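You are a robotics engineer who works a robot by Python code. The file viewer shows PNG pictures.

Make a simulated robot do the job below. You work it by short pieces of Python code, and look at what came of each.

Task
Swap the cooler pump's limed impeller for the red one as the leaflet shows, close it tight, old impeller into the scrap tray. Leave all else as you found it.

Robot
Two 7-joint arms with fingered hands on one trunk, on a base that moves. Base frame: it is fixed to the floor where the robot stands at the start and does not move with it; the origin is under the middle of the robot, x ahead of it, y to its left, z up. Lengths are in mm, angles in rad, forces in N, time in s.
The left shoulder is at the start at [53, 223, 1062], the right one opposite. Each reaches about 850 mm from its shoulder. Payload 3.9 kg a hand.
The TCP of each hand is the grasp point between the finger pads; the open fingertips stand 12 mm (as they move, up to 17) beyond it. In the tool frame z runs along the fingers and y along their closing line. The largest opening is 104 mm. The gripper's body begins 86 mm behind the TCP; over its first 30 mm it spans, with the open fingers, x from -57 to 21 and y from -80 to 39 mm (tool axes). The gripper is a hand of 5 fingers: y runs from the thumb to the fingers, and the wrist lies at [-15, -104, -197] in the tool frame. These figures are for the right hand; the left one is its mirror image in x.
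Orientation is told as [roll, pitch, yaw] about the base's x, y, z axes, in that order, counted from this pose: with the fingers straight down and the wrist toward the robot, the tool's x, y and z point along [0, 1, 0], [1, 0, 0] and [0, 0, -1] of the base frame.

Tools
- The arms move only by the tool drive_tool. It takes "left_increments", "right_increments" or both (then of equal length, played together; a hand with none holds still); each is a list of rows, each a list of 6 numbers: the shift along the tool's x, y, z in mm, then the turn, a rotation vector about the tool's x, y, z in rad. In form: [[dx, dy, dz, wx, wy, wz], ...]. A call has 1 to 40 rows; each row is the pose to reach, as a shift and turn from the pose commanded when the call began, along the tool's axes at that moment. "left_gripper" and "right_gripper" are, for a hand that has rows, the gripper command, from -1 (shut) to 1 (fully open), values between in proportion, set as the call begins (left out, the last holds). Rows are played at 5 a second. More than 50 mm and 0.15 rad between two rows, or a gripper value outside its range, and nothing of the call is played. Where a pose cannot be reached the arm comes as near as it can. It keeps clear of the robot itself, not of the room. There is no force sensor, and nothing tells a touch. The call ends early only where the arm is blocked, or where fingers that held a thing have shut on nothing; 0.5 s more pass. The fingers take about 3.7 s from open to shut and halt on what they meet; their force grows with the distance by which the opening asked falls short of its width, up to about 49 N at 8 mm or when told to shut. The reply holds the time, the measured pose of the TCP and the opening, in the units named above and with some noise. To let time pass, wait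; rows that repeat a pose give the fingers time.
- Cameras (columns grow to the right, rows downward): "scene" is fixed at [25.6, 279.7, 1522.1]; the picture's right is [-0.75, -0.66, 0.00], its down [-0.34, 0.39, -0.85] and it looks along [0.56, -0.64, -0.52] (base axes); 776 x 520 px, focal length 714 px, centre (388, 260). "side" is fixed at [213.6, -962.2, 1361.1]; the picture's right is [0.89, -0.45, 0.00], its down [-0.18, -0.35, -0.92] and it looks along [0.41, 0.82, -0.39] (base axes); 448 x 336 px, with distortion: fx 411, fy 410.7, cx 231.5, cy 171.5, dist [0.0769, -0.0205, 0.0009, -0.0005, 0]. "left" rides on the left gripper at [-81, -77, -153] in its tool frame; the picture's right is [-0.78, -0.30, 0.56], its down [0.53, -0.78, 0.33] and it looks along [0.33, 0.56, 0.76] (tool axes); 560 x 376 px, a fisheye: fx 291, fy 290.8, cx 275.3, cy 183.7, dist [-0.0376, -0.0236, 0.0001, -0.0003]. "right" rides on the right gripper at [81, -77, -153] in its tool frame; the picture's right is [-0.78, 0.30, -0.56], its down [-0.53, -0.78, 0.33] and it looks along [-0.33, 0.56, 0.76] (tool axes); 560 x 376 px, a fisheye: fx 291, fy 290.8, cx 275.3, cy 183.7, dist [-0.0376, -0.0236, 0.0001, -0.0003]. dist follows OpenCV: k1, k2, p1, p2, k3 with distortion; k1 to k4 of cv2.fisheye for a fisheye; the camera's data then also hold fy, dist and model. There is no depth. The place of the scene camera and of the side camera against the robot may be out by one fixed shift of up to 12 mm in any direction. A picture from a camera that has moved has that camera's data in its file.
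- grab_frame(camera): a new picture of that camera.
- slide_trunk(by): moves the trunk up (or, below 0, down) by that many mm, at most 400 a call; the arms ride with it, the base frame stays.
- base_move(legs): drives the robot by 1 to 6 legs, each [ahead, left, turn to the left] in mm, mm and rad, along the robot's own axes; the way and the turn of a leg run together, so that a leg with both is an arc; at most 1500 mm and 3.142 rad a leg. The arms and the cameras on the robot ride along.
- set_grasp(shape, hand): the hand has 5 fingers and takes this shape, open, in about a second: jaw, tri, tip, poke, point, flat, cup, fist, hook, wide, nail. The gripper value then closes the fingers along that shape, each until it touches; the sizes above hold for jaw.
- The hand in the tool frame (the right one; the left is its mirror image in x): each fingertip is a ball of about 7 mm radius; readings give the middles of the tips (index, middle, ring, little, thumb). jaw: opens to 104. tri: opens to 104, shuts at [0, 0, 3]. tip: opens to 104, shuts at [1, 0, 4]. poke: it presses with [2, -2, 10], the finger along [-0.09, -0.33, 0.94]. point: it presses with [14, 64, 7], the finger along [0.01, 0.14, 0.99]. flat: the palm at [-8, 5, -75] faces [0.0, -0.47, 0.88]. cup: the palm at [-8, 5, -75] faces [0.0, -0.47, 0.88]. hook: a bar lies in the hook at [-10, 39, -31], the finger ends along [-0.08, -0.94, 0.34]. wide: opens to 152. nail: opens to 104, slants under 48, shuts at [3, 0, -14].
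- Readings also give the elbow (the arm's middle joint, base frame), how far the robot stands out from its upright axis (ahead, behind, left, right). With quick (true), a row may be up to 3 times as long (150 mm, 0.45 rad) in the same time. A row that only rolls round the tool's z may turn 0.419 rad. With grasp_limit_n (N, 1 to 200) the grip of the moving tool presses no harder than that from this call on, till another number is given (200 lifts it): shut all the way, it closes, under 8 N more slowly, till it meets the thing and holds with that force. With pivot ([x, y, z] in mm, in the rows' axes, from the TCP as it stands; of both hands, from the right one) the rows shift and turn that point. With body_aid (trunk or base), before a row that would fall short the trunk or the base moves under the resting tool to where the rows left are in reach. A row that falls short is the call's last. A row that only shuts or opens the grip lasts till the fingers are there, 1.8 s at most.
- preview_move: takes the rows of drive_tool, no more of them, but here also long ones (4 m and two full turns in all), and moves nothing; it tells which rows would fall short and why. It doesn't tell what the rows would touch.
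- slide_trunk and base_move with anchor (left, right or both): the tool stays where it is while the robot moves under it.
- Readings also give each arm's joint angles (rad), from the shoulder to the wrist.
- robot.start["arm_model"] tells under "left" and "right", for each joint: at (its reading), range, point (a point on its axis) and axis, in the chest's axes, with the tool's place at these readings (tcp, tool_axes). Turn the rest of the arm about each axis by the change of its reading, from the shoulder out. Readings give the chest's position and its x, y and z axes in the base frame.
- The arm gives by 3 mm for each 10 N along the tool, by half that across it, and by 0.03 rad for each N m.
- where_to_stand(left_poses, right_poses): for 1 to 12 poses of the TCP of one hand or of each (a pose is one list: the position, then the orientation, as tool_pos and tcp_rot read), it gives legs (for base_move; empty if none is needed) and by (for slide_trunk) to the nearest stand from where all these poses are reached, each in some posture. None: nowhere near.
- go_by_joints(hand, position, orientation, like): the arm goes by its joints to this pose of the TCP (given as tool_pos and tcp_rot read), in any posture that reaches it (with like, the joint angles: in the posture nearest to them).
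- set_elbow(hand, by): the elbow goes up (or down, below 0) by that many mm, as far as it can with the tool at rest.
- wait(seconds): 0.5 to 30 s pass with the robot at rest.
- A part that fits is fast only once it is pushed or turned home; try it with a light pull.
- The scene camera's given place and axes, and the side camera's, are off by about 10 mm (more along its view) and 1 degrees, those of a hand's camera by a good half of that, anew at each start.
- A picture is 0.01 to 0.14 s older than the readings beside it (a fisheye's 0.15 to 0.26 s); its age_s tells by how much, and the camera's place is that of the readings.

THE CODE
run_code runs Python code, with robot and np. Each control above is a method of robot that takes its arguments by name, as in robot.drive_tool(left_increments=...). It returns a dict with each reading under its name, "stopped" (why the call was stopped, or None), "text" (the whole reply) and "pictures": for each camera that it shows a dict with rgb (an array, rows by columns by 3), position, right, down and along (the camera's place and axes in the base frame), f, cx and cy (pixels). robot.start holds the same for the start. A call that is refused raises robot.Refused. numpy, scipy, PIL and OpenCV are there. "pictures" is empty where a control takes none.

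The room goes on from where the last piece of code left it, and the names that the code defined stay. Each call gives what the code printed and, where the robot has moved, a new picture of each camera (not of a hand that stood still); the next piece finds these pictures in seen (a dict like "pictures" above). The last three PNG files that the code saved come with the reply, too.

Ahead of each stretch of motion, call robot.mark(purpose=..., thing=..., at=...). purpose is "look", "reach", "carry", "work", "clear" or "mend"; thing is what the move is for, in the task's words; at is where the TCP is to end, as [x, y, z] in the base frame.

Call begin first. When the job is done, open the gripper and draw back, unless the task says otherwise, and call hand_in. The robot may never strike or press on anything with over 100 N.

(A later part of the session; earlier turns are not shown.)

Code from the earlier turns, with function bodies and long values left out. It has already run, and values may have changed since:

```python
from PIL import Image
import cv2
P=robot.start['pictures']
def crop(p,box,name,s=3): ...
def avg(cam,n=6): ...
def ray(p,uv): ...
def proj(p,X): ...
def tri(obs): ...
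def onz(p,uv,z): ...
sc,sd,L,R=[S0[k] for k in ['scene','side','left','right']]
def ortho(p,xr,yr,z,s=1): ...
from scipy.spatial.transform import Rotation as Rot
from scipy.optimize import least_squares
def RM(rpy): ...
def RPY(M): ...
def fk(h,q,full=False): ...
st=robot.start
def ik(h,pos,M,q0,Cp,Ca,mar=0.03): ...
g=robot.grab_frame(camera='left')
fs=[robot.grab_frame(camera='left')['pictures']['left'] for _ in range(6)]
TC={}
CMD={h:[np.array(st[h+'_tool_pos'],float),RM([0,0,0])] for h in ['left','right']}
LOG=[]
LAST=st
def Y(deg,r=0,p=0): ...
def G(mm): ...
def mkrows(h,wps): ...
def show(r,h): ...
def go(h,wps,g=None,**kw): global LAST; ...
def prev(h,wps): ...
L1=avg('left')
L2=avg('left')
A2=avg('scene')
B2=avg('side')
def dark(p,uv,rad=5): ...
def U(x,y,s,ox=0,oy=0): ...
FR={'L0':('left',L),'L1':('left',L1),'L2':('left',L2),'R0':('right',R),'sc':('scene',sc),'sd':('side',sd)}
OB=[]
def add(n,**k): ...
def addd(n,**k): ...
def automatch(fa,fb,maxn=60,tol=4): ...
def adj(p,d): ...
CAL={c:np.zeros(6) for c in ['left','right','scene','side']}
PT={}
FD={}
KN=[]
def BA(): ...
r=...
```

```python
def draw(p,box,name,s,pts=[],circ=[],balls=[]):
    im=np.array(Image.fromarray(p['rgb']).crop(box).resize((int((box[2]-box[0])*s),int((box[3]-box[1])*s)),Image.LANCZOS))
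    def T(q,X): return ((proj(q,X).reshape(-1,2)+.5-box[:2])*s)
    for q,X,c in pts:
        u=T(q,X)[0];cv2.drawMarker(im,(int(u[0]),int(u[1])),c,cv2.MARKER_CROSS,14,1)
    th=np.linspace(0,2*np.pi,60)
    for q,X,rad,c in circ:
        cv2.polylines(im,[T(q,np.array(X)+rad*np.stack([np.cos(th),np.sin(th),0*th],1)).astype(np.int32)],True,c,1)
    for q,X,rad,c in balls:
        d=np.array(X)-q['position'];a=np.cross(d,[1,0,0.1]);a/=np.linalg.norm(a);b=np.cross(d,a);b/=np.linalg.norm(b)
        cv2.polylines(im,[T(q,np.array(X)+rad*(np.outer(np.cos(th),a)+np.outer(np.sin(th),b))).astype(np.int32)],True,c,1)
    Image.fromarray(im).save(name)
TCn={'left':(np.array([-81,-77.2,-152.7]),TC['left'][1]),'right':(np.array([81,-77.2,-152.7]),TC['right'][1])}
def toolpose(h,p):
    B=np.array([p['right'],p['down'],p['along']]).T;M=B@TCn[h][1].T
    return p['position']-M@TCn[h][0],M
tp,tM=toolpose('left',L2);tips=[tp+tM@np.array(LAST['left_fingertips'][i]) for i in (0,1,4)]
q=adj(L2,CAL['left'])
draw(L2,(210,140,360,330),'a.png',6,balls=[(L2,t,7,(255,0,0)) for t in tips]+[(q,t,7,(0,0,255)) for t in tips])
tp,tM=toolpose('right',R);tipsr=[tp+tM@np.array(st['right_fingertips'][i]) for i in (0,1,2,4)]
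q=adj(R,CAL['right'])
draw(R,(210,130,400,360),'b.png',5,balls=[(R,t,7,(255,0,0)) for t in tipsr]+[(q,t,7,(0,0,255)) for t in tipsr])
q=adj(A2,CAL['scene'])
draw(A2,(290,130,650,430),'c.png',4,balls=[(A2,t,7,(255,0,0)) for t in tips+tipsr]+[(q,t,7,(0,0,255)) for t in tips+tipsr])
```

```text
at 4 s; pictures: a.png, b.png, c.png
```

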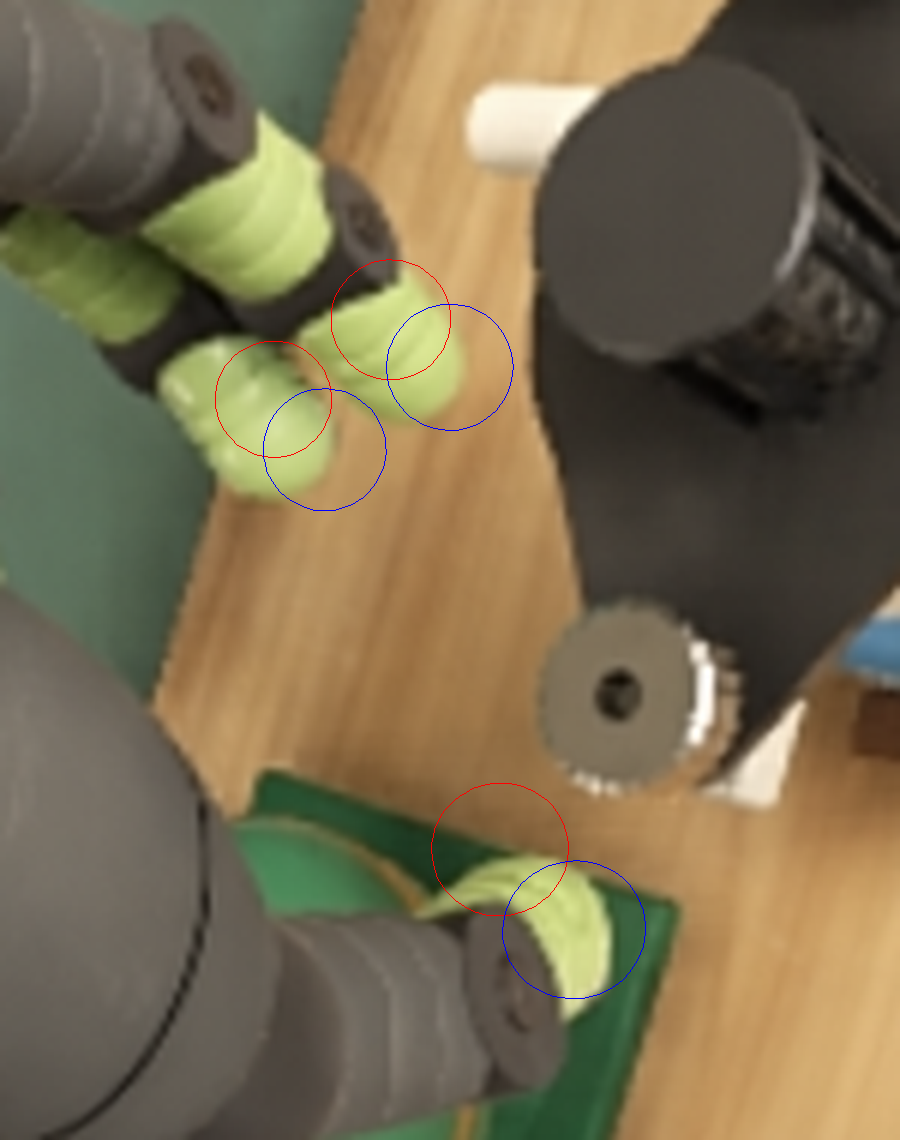

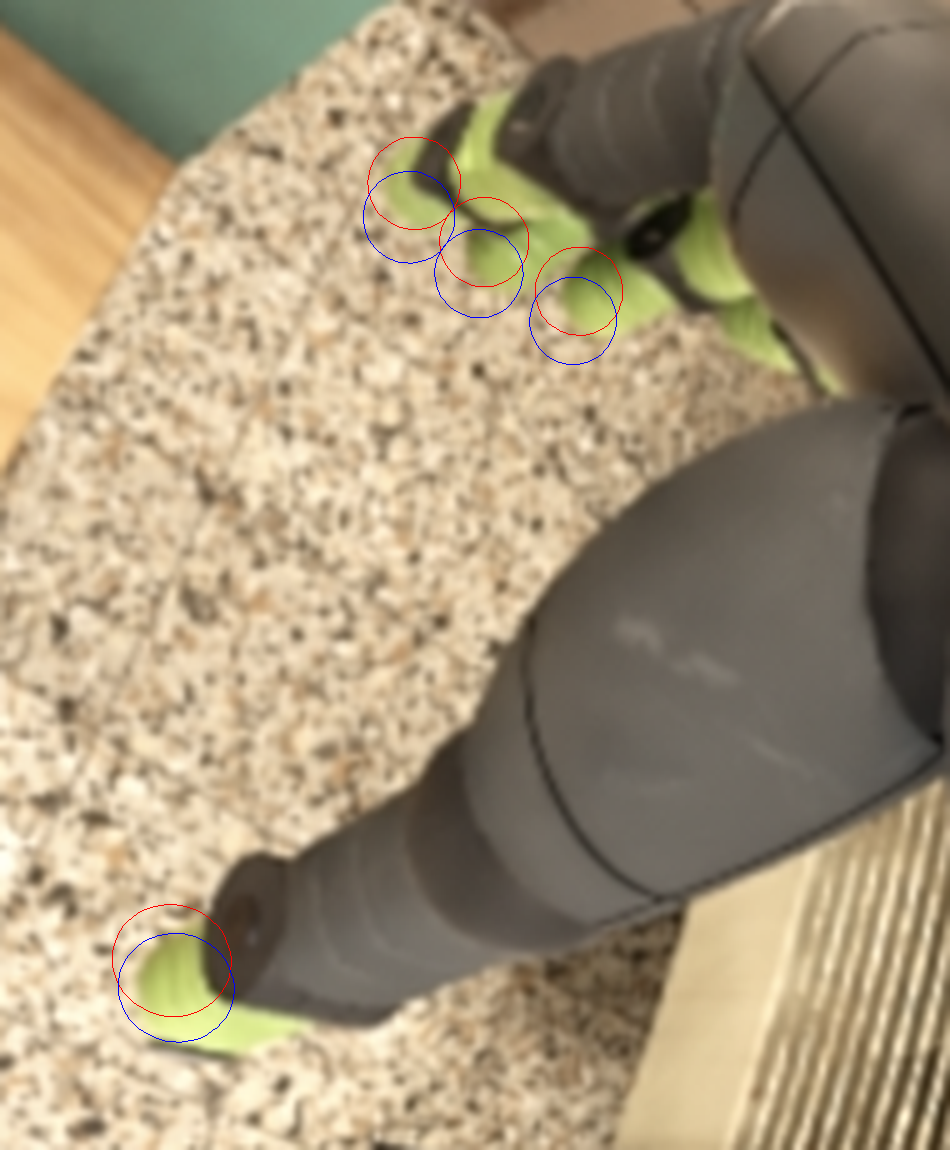

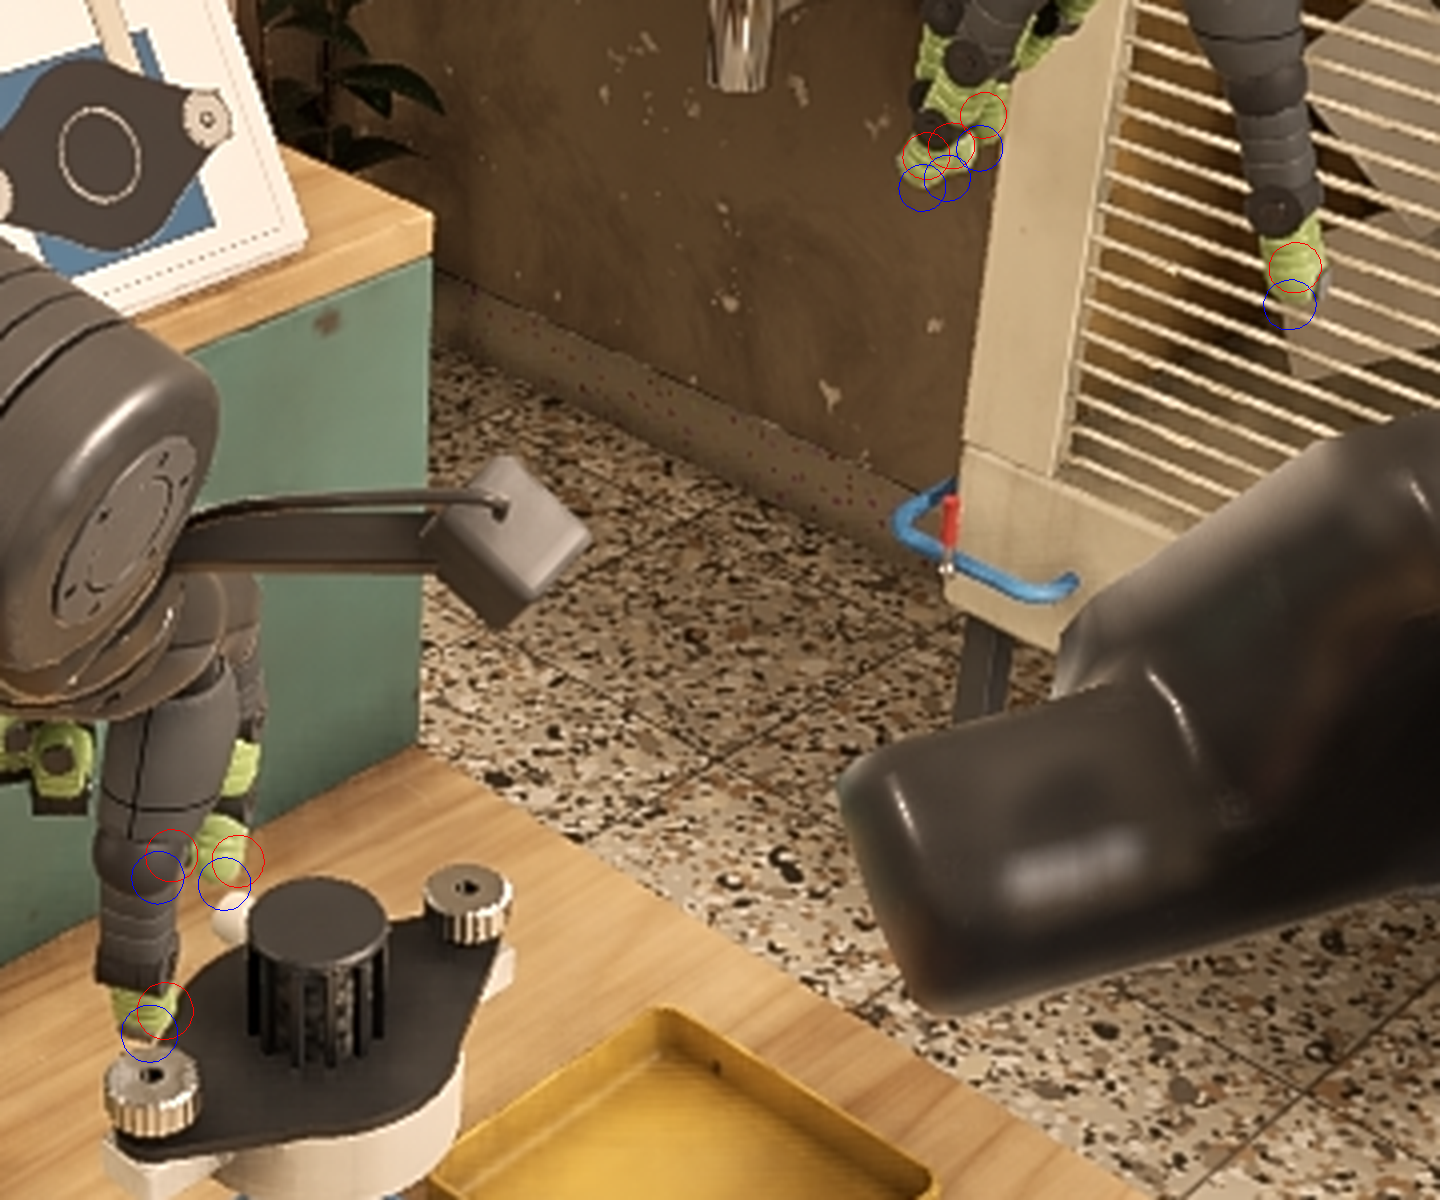

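```python
KN[:]=[('L2',tips[0],U(403,360,6,210,140),1.5),('L2',tips[1],U(273,440,6,210,140),1.5),('L2',tips[2],U(544,930,6,210,140),2.5),
('R0',tipsr[0],U(428,183,5,210,130),1.5),('R0',tipsr[1],U(510,250,5,210,130),1.5),('R0',tipsr[2],U(607,295,5,210,130),1.5),('R0',tipsr[3],U(190,988,5,210,130),2.5),
('sc',tips[0],U(226,856,4,290,130),1.5),('sc',tips[2],U(147,1015,4,290,130),2),('sc',tipsr[3],U(1295,282,4,290,130),2),('sc',tipsr[0],U(921,163,4,290,130),2)]
BA()
def C(p,c): return adj(p,CAL[c])
nl=PT['nutL'];kb=PT['knob']
cs=lambda q:[(q,nl,12,(255,0,0)),(q,nl-[0,0,12],12,(255,0,0)),(q,nl,2.8,(255,0,0)),(q,kb,19,(0,255,0)),(q,kb-[0,0,36],19,(0,255,0)),(q,kb-[0,0,36],42,(0,255,255)),(q,PT['nutR'],12,(255,0,0)),(q,PT['nutR']-[0,0,12],12,(255,0,0))]
draw(L2,(280,90,420,290),'a.png',6,circ=cs(C(L2,'left')))
draw(sc,(300,335,440,450),'b.png',8,circ=cs(C(sc,'scene')))
draw(sd,(135,160,215,225),'c.png',14,circ=cs(C(sd,'side')))
```

```text
left [-1.8 -3.9 16.2 -3.9  0.4  5.4] [0.6 0.7 1.1 3.  2.5 3. ]
right [-2.3 -1.6  3.1 -2.1 -2.   8.9] [1.1 1.1 1.6 4.2 4.  3. ]
scene [ -3.7   6.1   4.6   8.    8.3 -14.7] [3.4 3.7 3.7 4.4 4.3 3.6]
side [-2.2 12.9 -1.5  0.2 -0.2 -4.3] [5.9 5.9 6.7 6.7 6.5 6. ]
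rms 0.5986846227380016
knob [ 449.8 -180.6 1007.8] [1.  0.9 1.8] [('L0', 0.1), ('L1', 0.2), ('L2', 1.1), ('R0', 1.4), ('sc', 1.4), ('sd', 1.9)]
lamp [580.3 -29.7 935.4] [1.8 1.2 2.4] [('L0', 0.4), ('L1', 0.5), ('R0', 0.5), ('sc', 0.4), ('sd', 1.1)]
lampb1 [527.2 -80.  807.5] [1.9 1.3 3.7] [('L0', 0.1), ('L1', 0.8), ('L2', 1.0), ('sc', 0.7)]
lampb2 [649.6 -90.3 817.4] [4.6 1.7 6.5] [('L0', 0.7), ('L1', 0.4), ('L2', 0.3), ('R0', 0.2)]
nutL [ 454.9 -120.9  989.5] [0.8 0.6 1.5] [('L0', 0.6), ('L1', 0.1), ('L2', 0.3), ('R0', 0.1), ('sc', 0.1)]
nutR [ 443.7 -239.8  989.9] [0.9 0.9 1.4] [('L0', 0.6), ('L1', 0.4), ('L2', 0.2), ('R0', 0.6), ('sc', 0.1), ('sd', 1.3)]
post [649.6 -34.6 948. ] [3.4 2.  3.7] [('L0', 0.5), ('L1', 0.7), ('R0', 0.8), ('sd', 0.4)]
spot [ 679.4 -437.2 1020.3] [2.8 2.  2.2] [('L2', 0.6), ('R0', 0.5), ('sc', 0.3), ('sd', 1.0)]
tspot [ 450.4 -396.3  813.1] [2.7 5.  6.4] [('L1', 0.5), ('L2', 0.4), ('sc', 0.2)]
wallc [ 676.3 -492.7  798.1] [3.1 2.5 3.5] [('L0', 2.2), ('L1', 0.4), ('L2', 0.9), ('R0', 1.2), ('sc', 0.8), ('sd', 0.8)]
at 4 s; pictures: a.png, b.png, c.png
```

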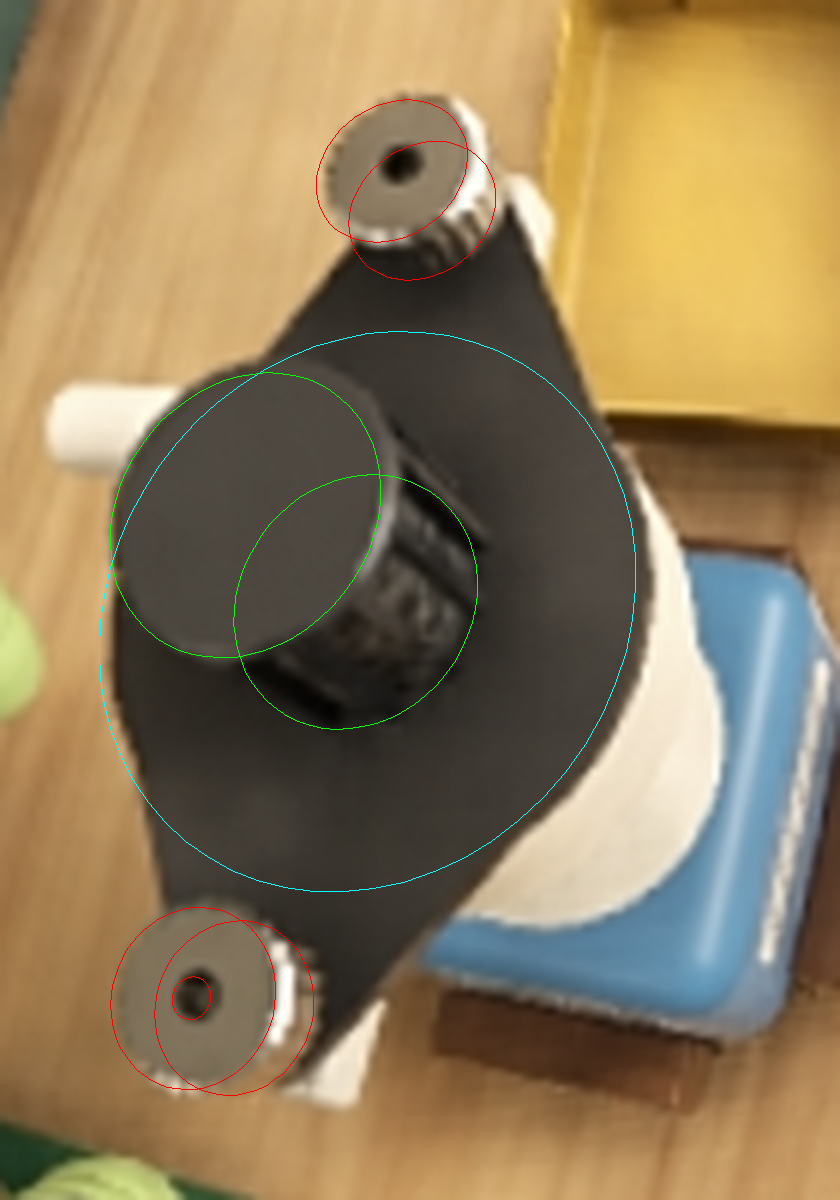

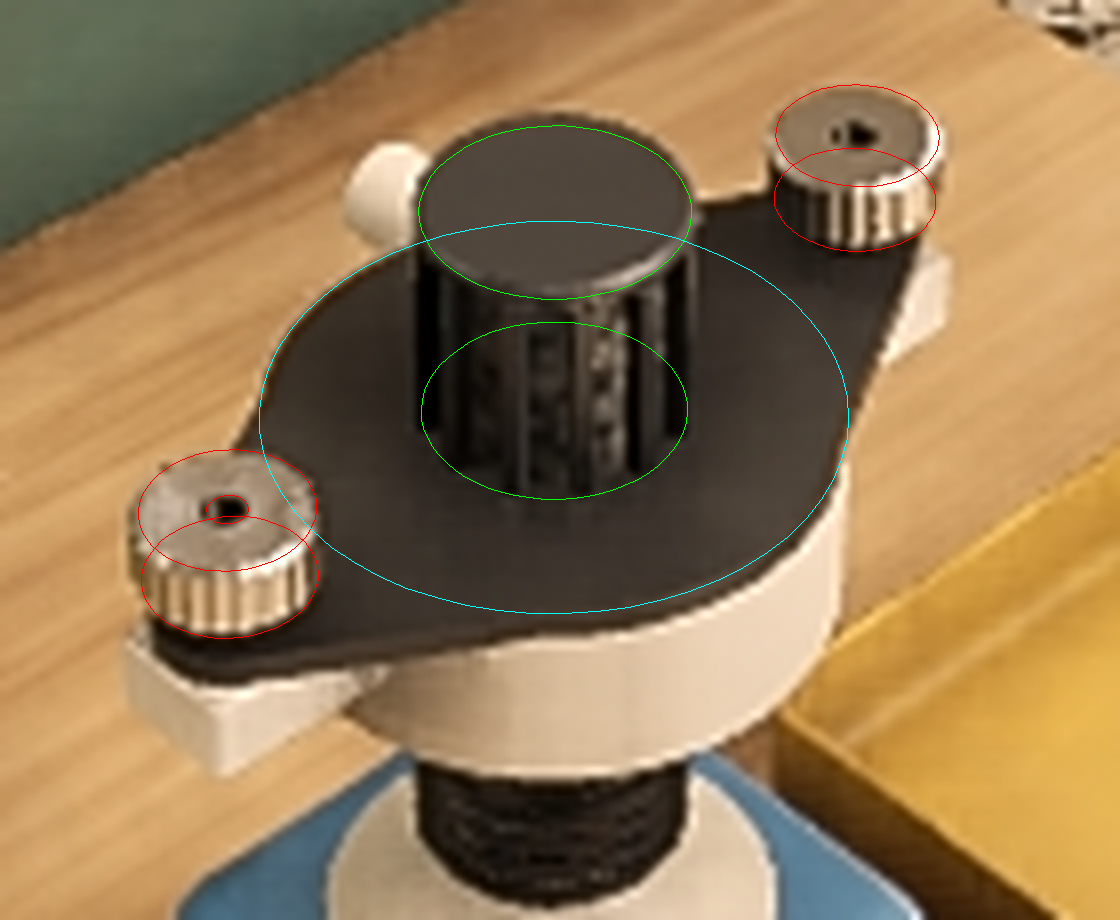

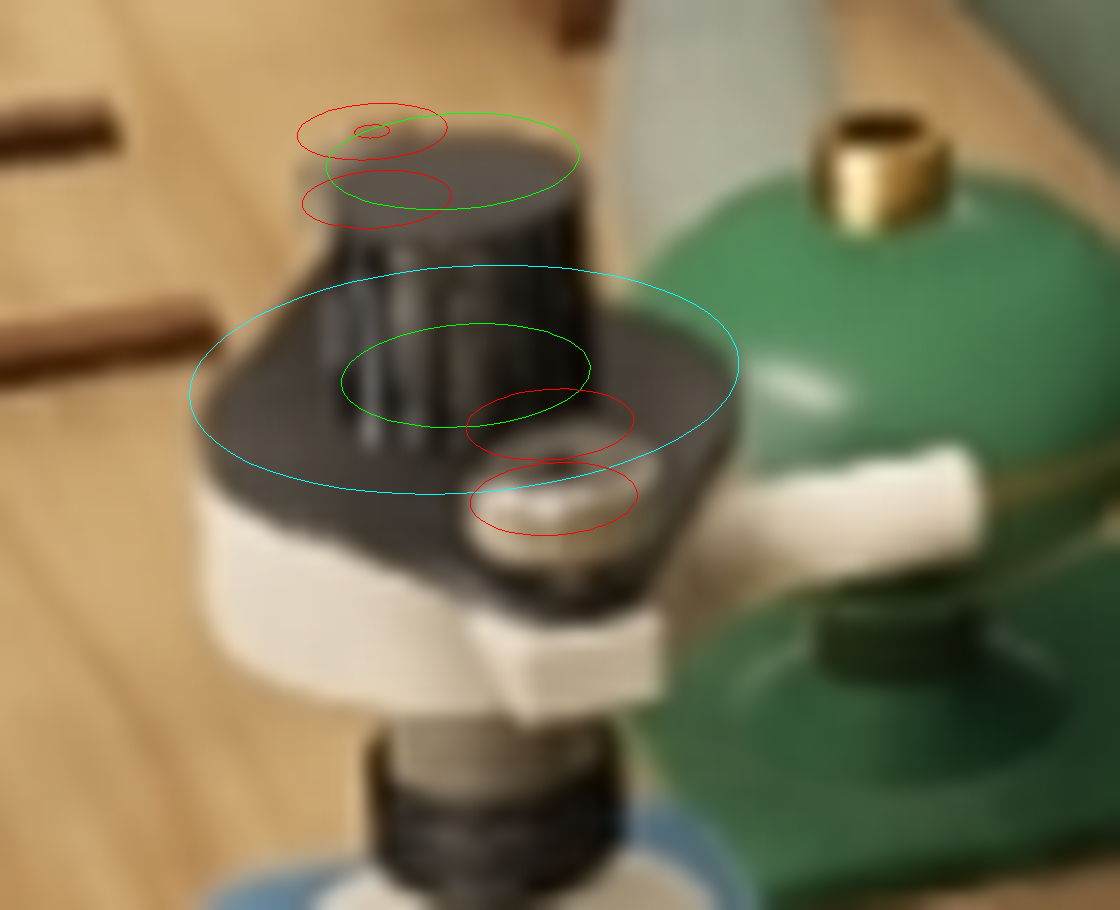

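```python
q=C(L2,'left');tp,tM=toolpose('left',L2)
def intool(q,tp,tM,uv,x,ax=0):
    o,d=ray(q,uv);o=tM.T@(o-tp);d=tM.T@d;return (o+d*(x-o[ax])/d[ax]).round(1)
for n,uv,x in [('idx distal',U(360,215,6,210,140),-17),('idx mid',U(205,85,6,210,140),-18),('thumb distal',U(515,995,6,210,140),-9),('thumb 2',U(615,790,2.5),-8)]:
    print(n,intool(q,tp,tM,uv,x))
def toolview(q,tp,tM,x,s=6):
    ys=np.arange(-80,90,1/s);zs=np.arange(-80,20,1/s);Z,Yy=np.meshgrid(zs,ys,indexing='ij')
    W=tp+np.stack([np.full(Z.size,x),Yy.ravel(),Z.ravel()],1)@tM.T
    uv=proj(q,W).astype(np.float32).reshape(Z.shape+(2,));im=cv2.remap(q['rgb'],uv[...,0],uv[...,1],cv2.INTER_CUBIC)
    im[::10*s]=255;im[:,::10*s]=255;im[80*s]=(255,0,0);im[:,80*s]=(255,0,0);return im
Image.fromarray(np.vstack([toolview(q,tp,tM,0),toolview(q,tp,tM,-9)])).save('a.png')
tpr,tMr=toolpose('right',R)
Image.fromarray(toolview(C(sc,'scene'),tpr,tMr,0)).save('b.png')
crop(B2,(100,70,230,200),'c.png',8)
print(tp,np.degrees(RPY(tM)),toolpose('left',L1)[0],np.degrees(RPY(toolpose('left',L1)[1])),toolpose('left',L)[0])
```

```text
idx distal [-17.   37.3 -12.6]
idx mid [-18.   41.2 -36.8]
thumb distal [ -9.  -41.3 -20.1]
thumb 2 [ -8.  -44.7 -57.4]
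[ 447.50399189 -121.09028728 1046.63305118] [  0.58203453   0.07482947 -54.97930075] [ 469.50779463  -88.63842135 1066.17752197] [  0.40218152  -0.07735755 -27.87604261] [ 498.63873171  -53.70431791 1081.17888772]
at 4 s; pictures: a.png, b.png, c.png
```

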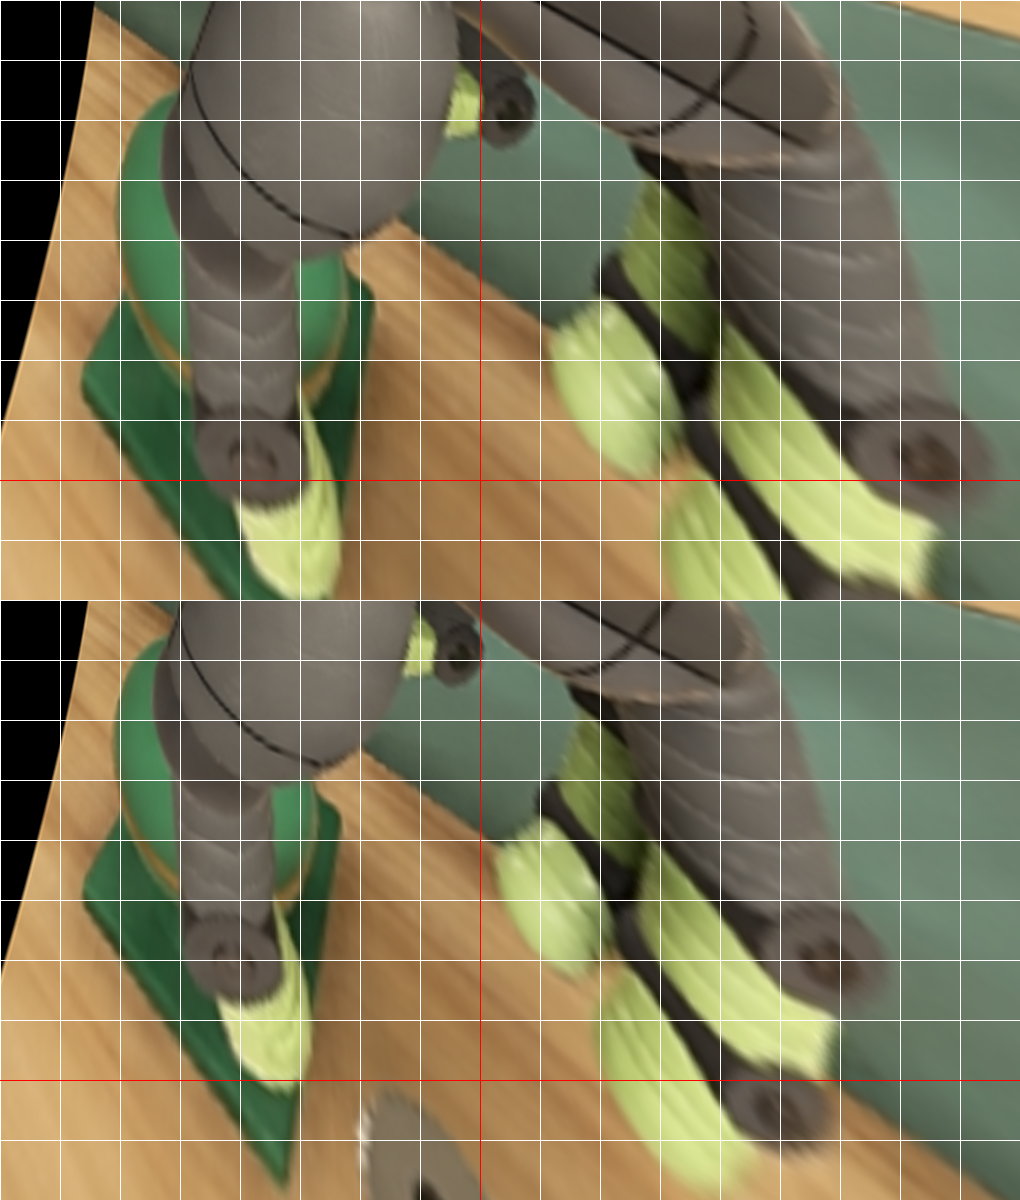

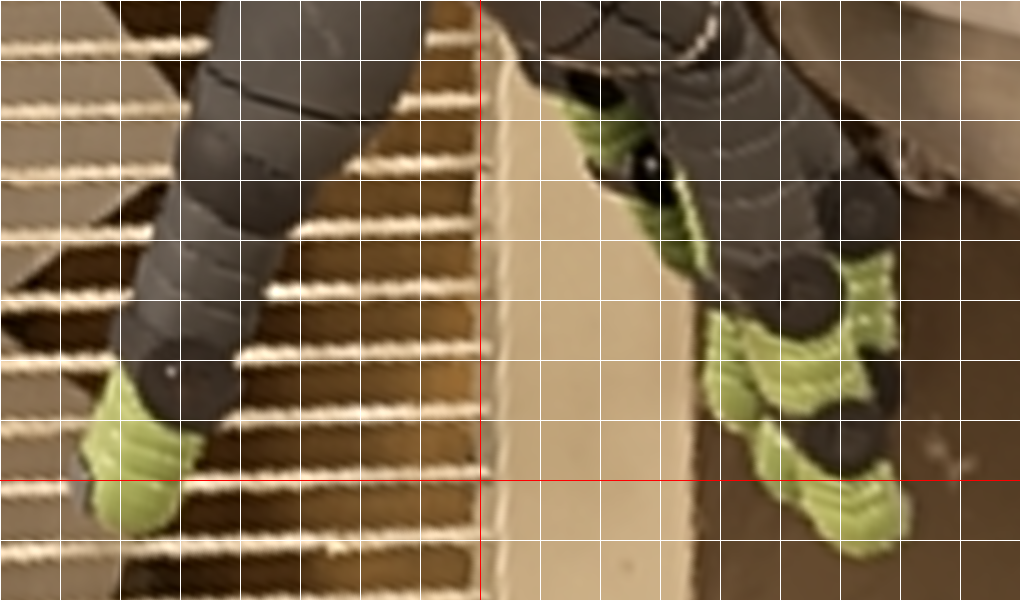

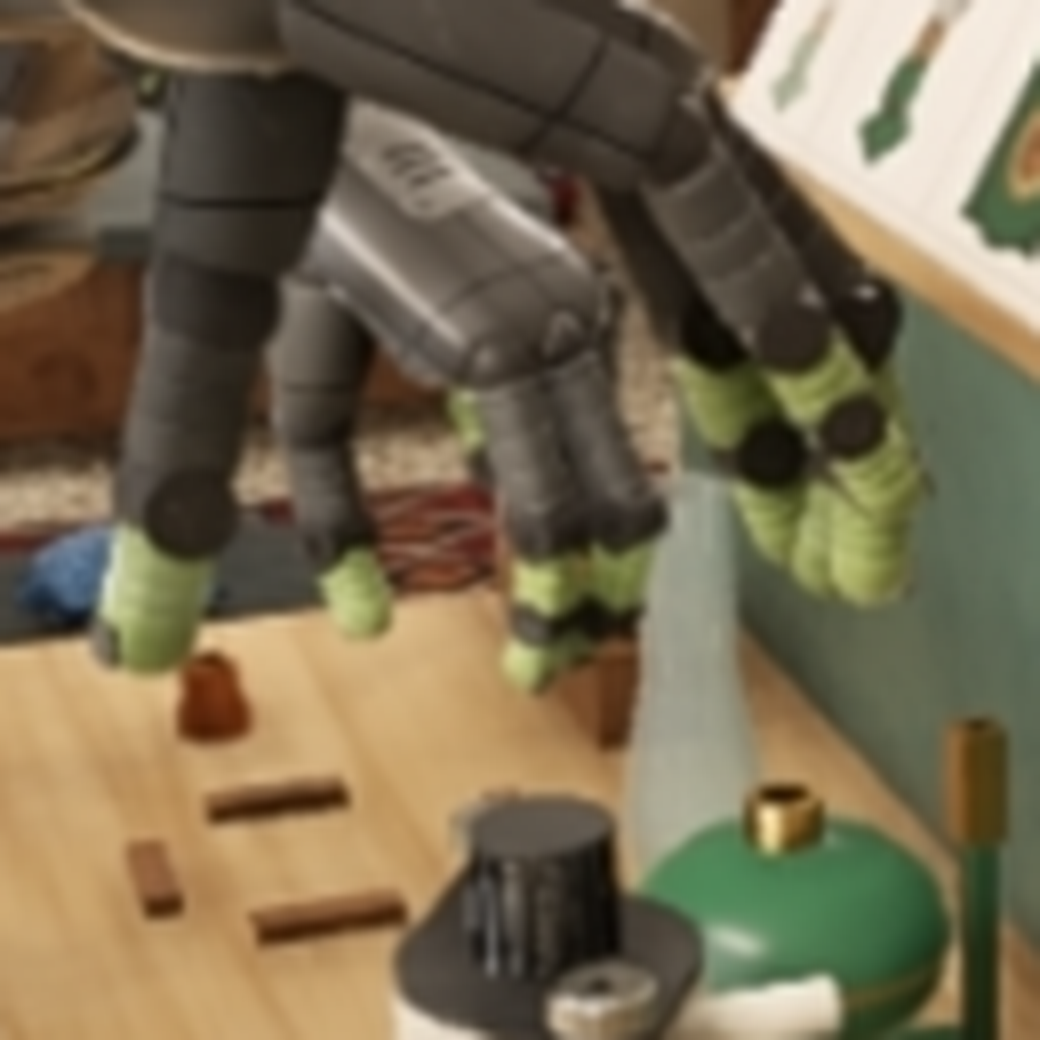

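```python
def meas(h,r=None,p=None):
    r=r or LAST;p=p or robot.grab_frame(camera=h)['pictures'][h]
    tp,tM=toolpose(h,p);return (tp+np.array(r[h+'_tool_pos']))/2,Rot.from_matrix([tM,RM(r[h+'_tcp_rot'])]).mean().as_matrix()
def rebase(h): CMD[h]=list(meas(h))
rebase('left')
NL=np.array([454.9,-120.9,987.3]);NR=np.array([443.7,-239.8,987.3])
r=go('left',[(NL+[0,0,32],Y(-49),15),(NL,Y(-49),12)],g=G(38))
L3=avg('left');print(r['left_fingertips'],meas('left')[0])
q=C(L3,'left');tp,tM=toolpose('left',L3)
uv=dark(L3,proj(q,PT['nutL']),6);print(uv,proj(q,PT['nutL']),intool(q,tp,tM,uv,-2.2,2))
crop(L3,(180,100,400,320),'a.png',5);crop(avg('scene'),(280,300,440,460),'b.png',6);crop(avg('side'),(120,130,220,230),'c.png',9)
```

```text
left t 5.7 stop None pos [455.6, -120.4, 988.4] cmd [ 454.9 -120.9  987.3] rot [  0.   -0.2 -48.8] cmd [  0.   0. -49.] open 37.9
[[-9.0, 26.3, 3.7], [7.7, 26.3, 3.4], [24.5, -7.3, -54.3], [35.7, -8.0, -61.6], [0.0, -26.7, 3.1]] [ 456.09913207 -120.74186186  988.27825039]
(np.float64(279.3518805298823), np.float64(246.69379864077095)) [278.66722176 246.87206883] [-2.  -1.8 -2.2]
at 6 s; pictures: scene, left, side, a.png, b.png, c.png
```

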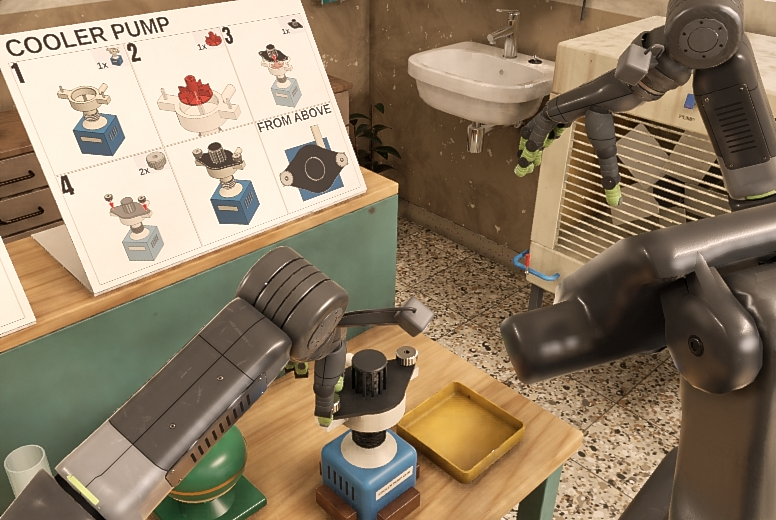

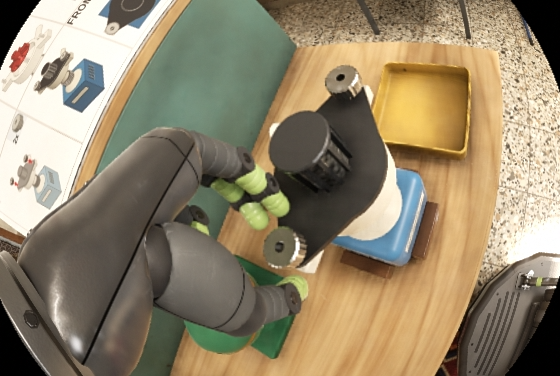

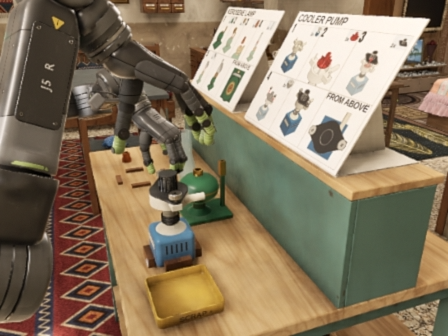

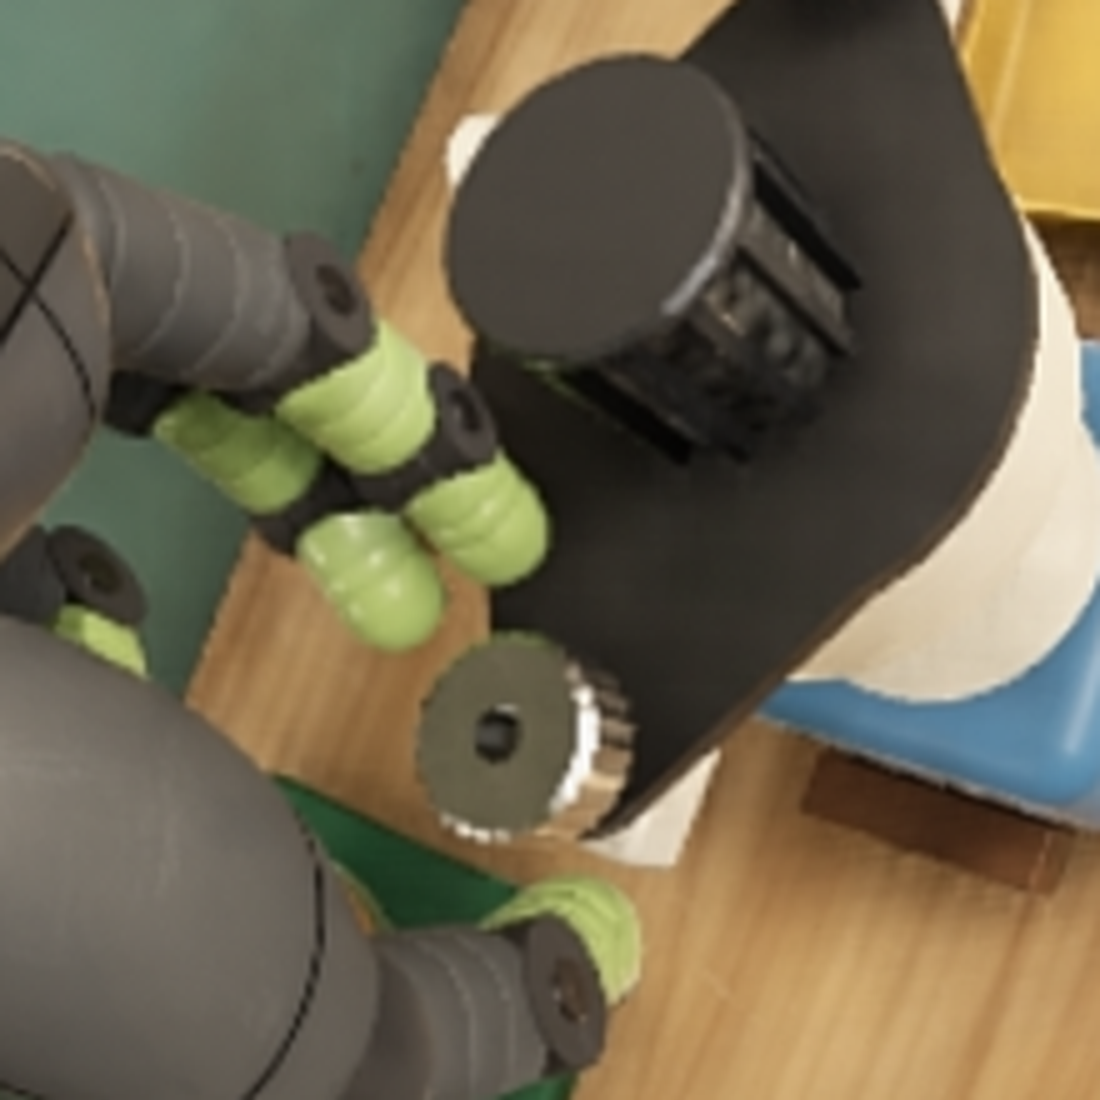

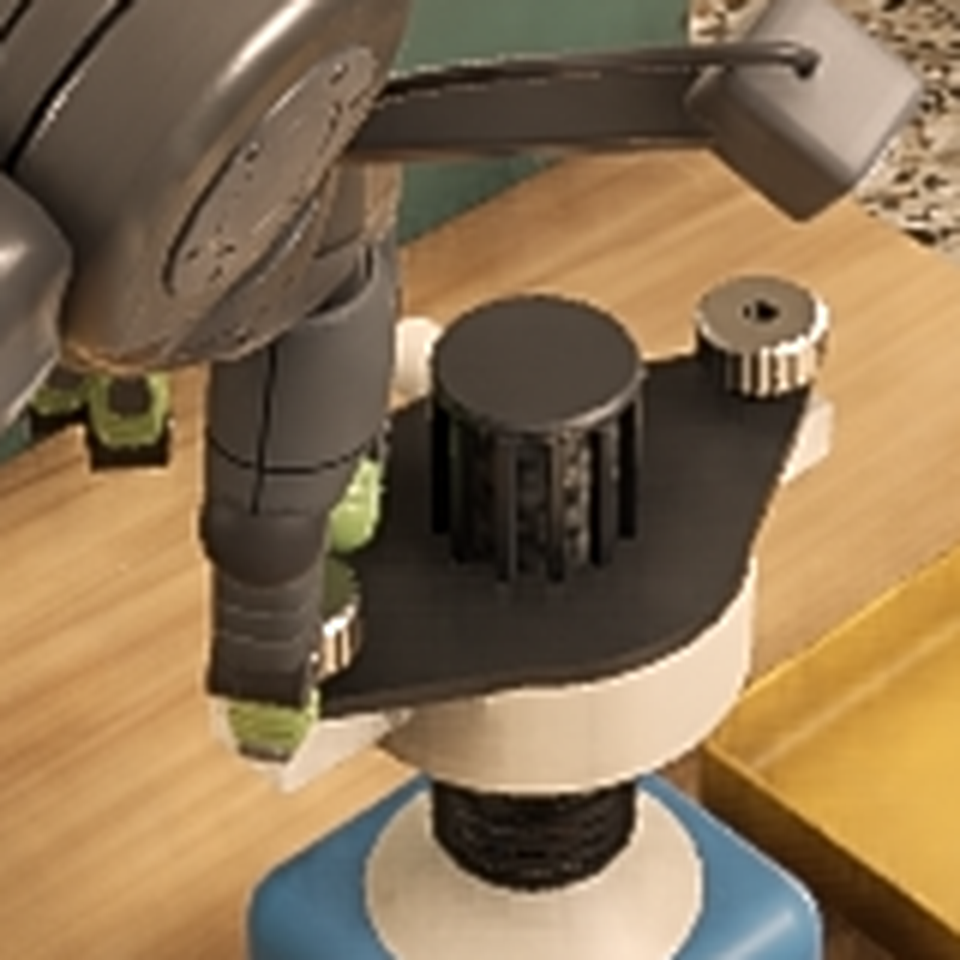

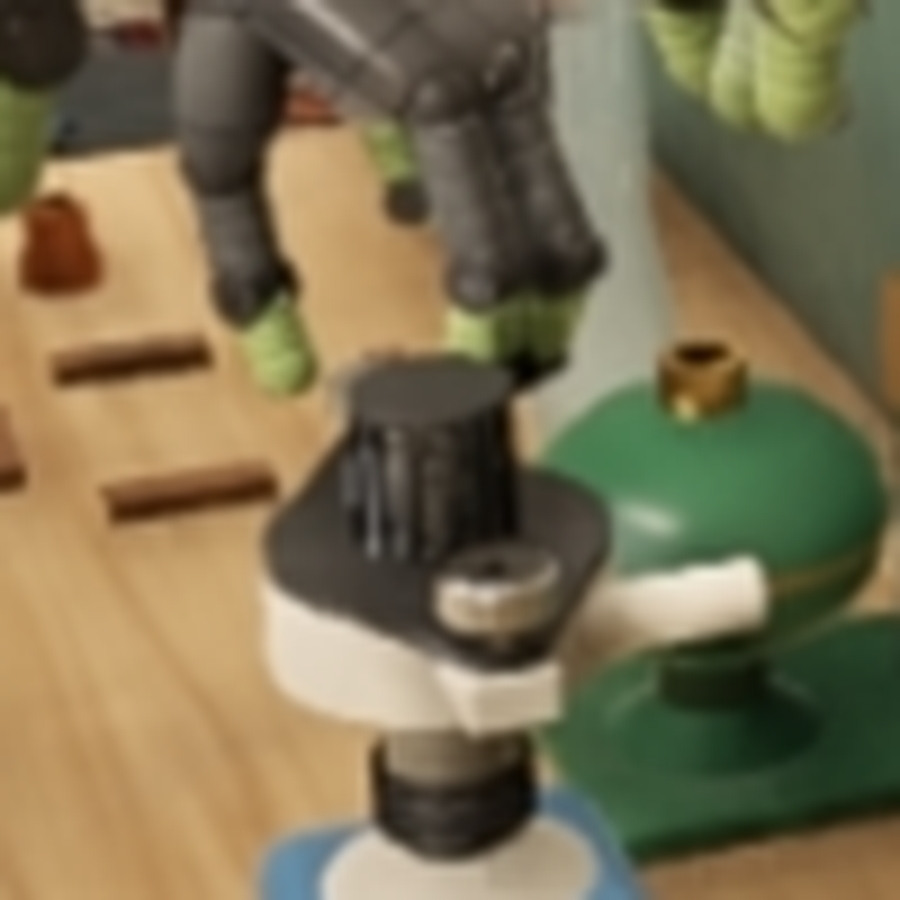

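```python
rebase('left')
robot.mark(purpose='work',thing='left thumb nut: unscrew',at=NL.tolist())
def holein(h,p,z=-2.2,guess=None):
    q=C(p,h);tp,tM=toolpose(h,p);uv=dark(p,guess if guess is not None else proj(q,tp+tM@[0,0,z]),7);return np.round(uv,1),intool(q,tp,tM,uv,z,2)
r=go('left',[(NL,Y(-49))],g=G(14));L4=avg('left');print(r['left_fingertips'],meas('left')[0],holein('left',L4))
r=go('left',[(NL+[0,0,.3],Y(45),35,0.24)]);L5=avg('left');print(r['left_fingertips'],meas('left')[0],holein('left',L5),r['left_joint angles'])
def two(ps,box,name,s): crop(np.hstack([p['rgb'][box[1]:box[3],box[0]:box[2]] for p in ps]),(0,0,(box[2]-box[0])*len(ps),box[3]-box[1]),name,s)
two([L4,L5],(210,160,370,320),'a.png',5);crop(avg('scene'),(280,300,440,460),'b.png',6)
```

```text
left t 6.4 stop None pos [453.2, -119.1, 987.2] cmd [ 454.9 -120.9  987.3] rot [ -0.3   0.2 -48.7] cmd [  0.   0. -49.] open 24.6
[[-7.9, 17.2, 2.9], [9.0, 17.0, 3.7], [24.9, -7.2, -56.8], [36.0, -8.1, -62.4], [0.0, -17.6, 1.6]] [ 453.52036918 -119.74710407  987.55785846] (array([275.4, 244.3]), array([-0. ,  0.9, -2.2]))
left t 8.4 stop None pos [456.6, -121.4, 988.4] cmd [ 454.9 -120.9  987.6] rot [-0.1 -0.2 45.1] cmd [ 0.  0. 45.] open 17.4
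[[-9.5, 9.6, 1.6], [7.0, 17.7, 3.6], [25.5, -4.7, -65.9], [37.3, -5.6, -70.9], [-2.2, -11.6, 2.1]] [ 456.80138774 -120.8190533   988.22101459] (array([267.8, 246.4]), array([ 5.3,  2.2, -2.2])) [2.149, -0.187, -1.635, 1.372, 1.524, -1.929, 2.25]
at 8 s; pictures: scene, left, side, a.png, b.png
```

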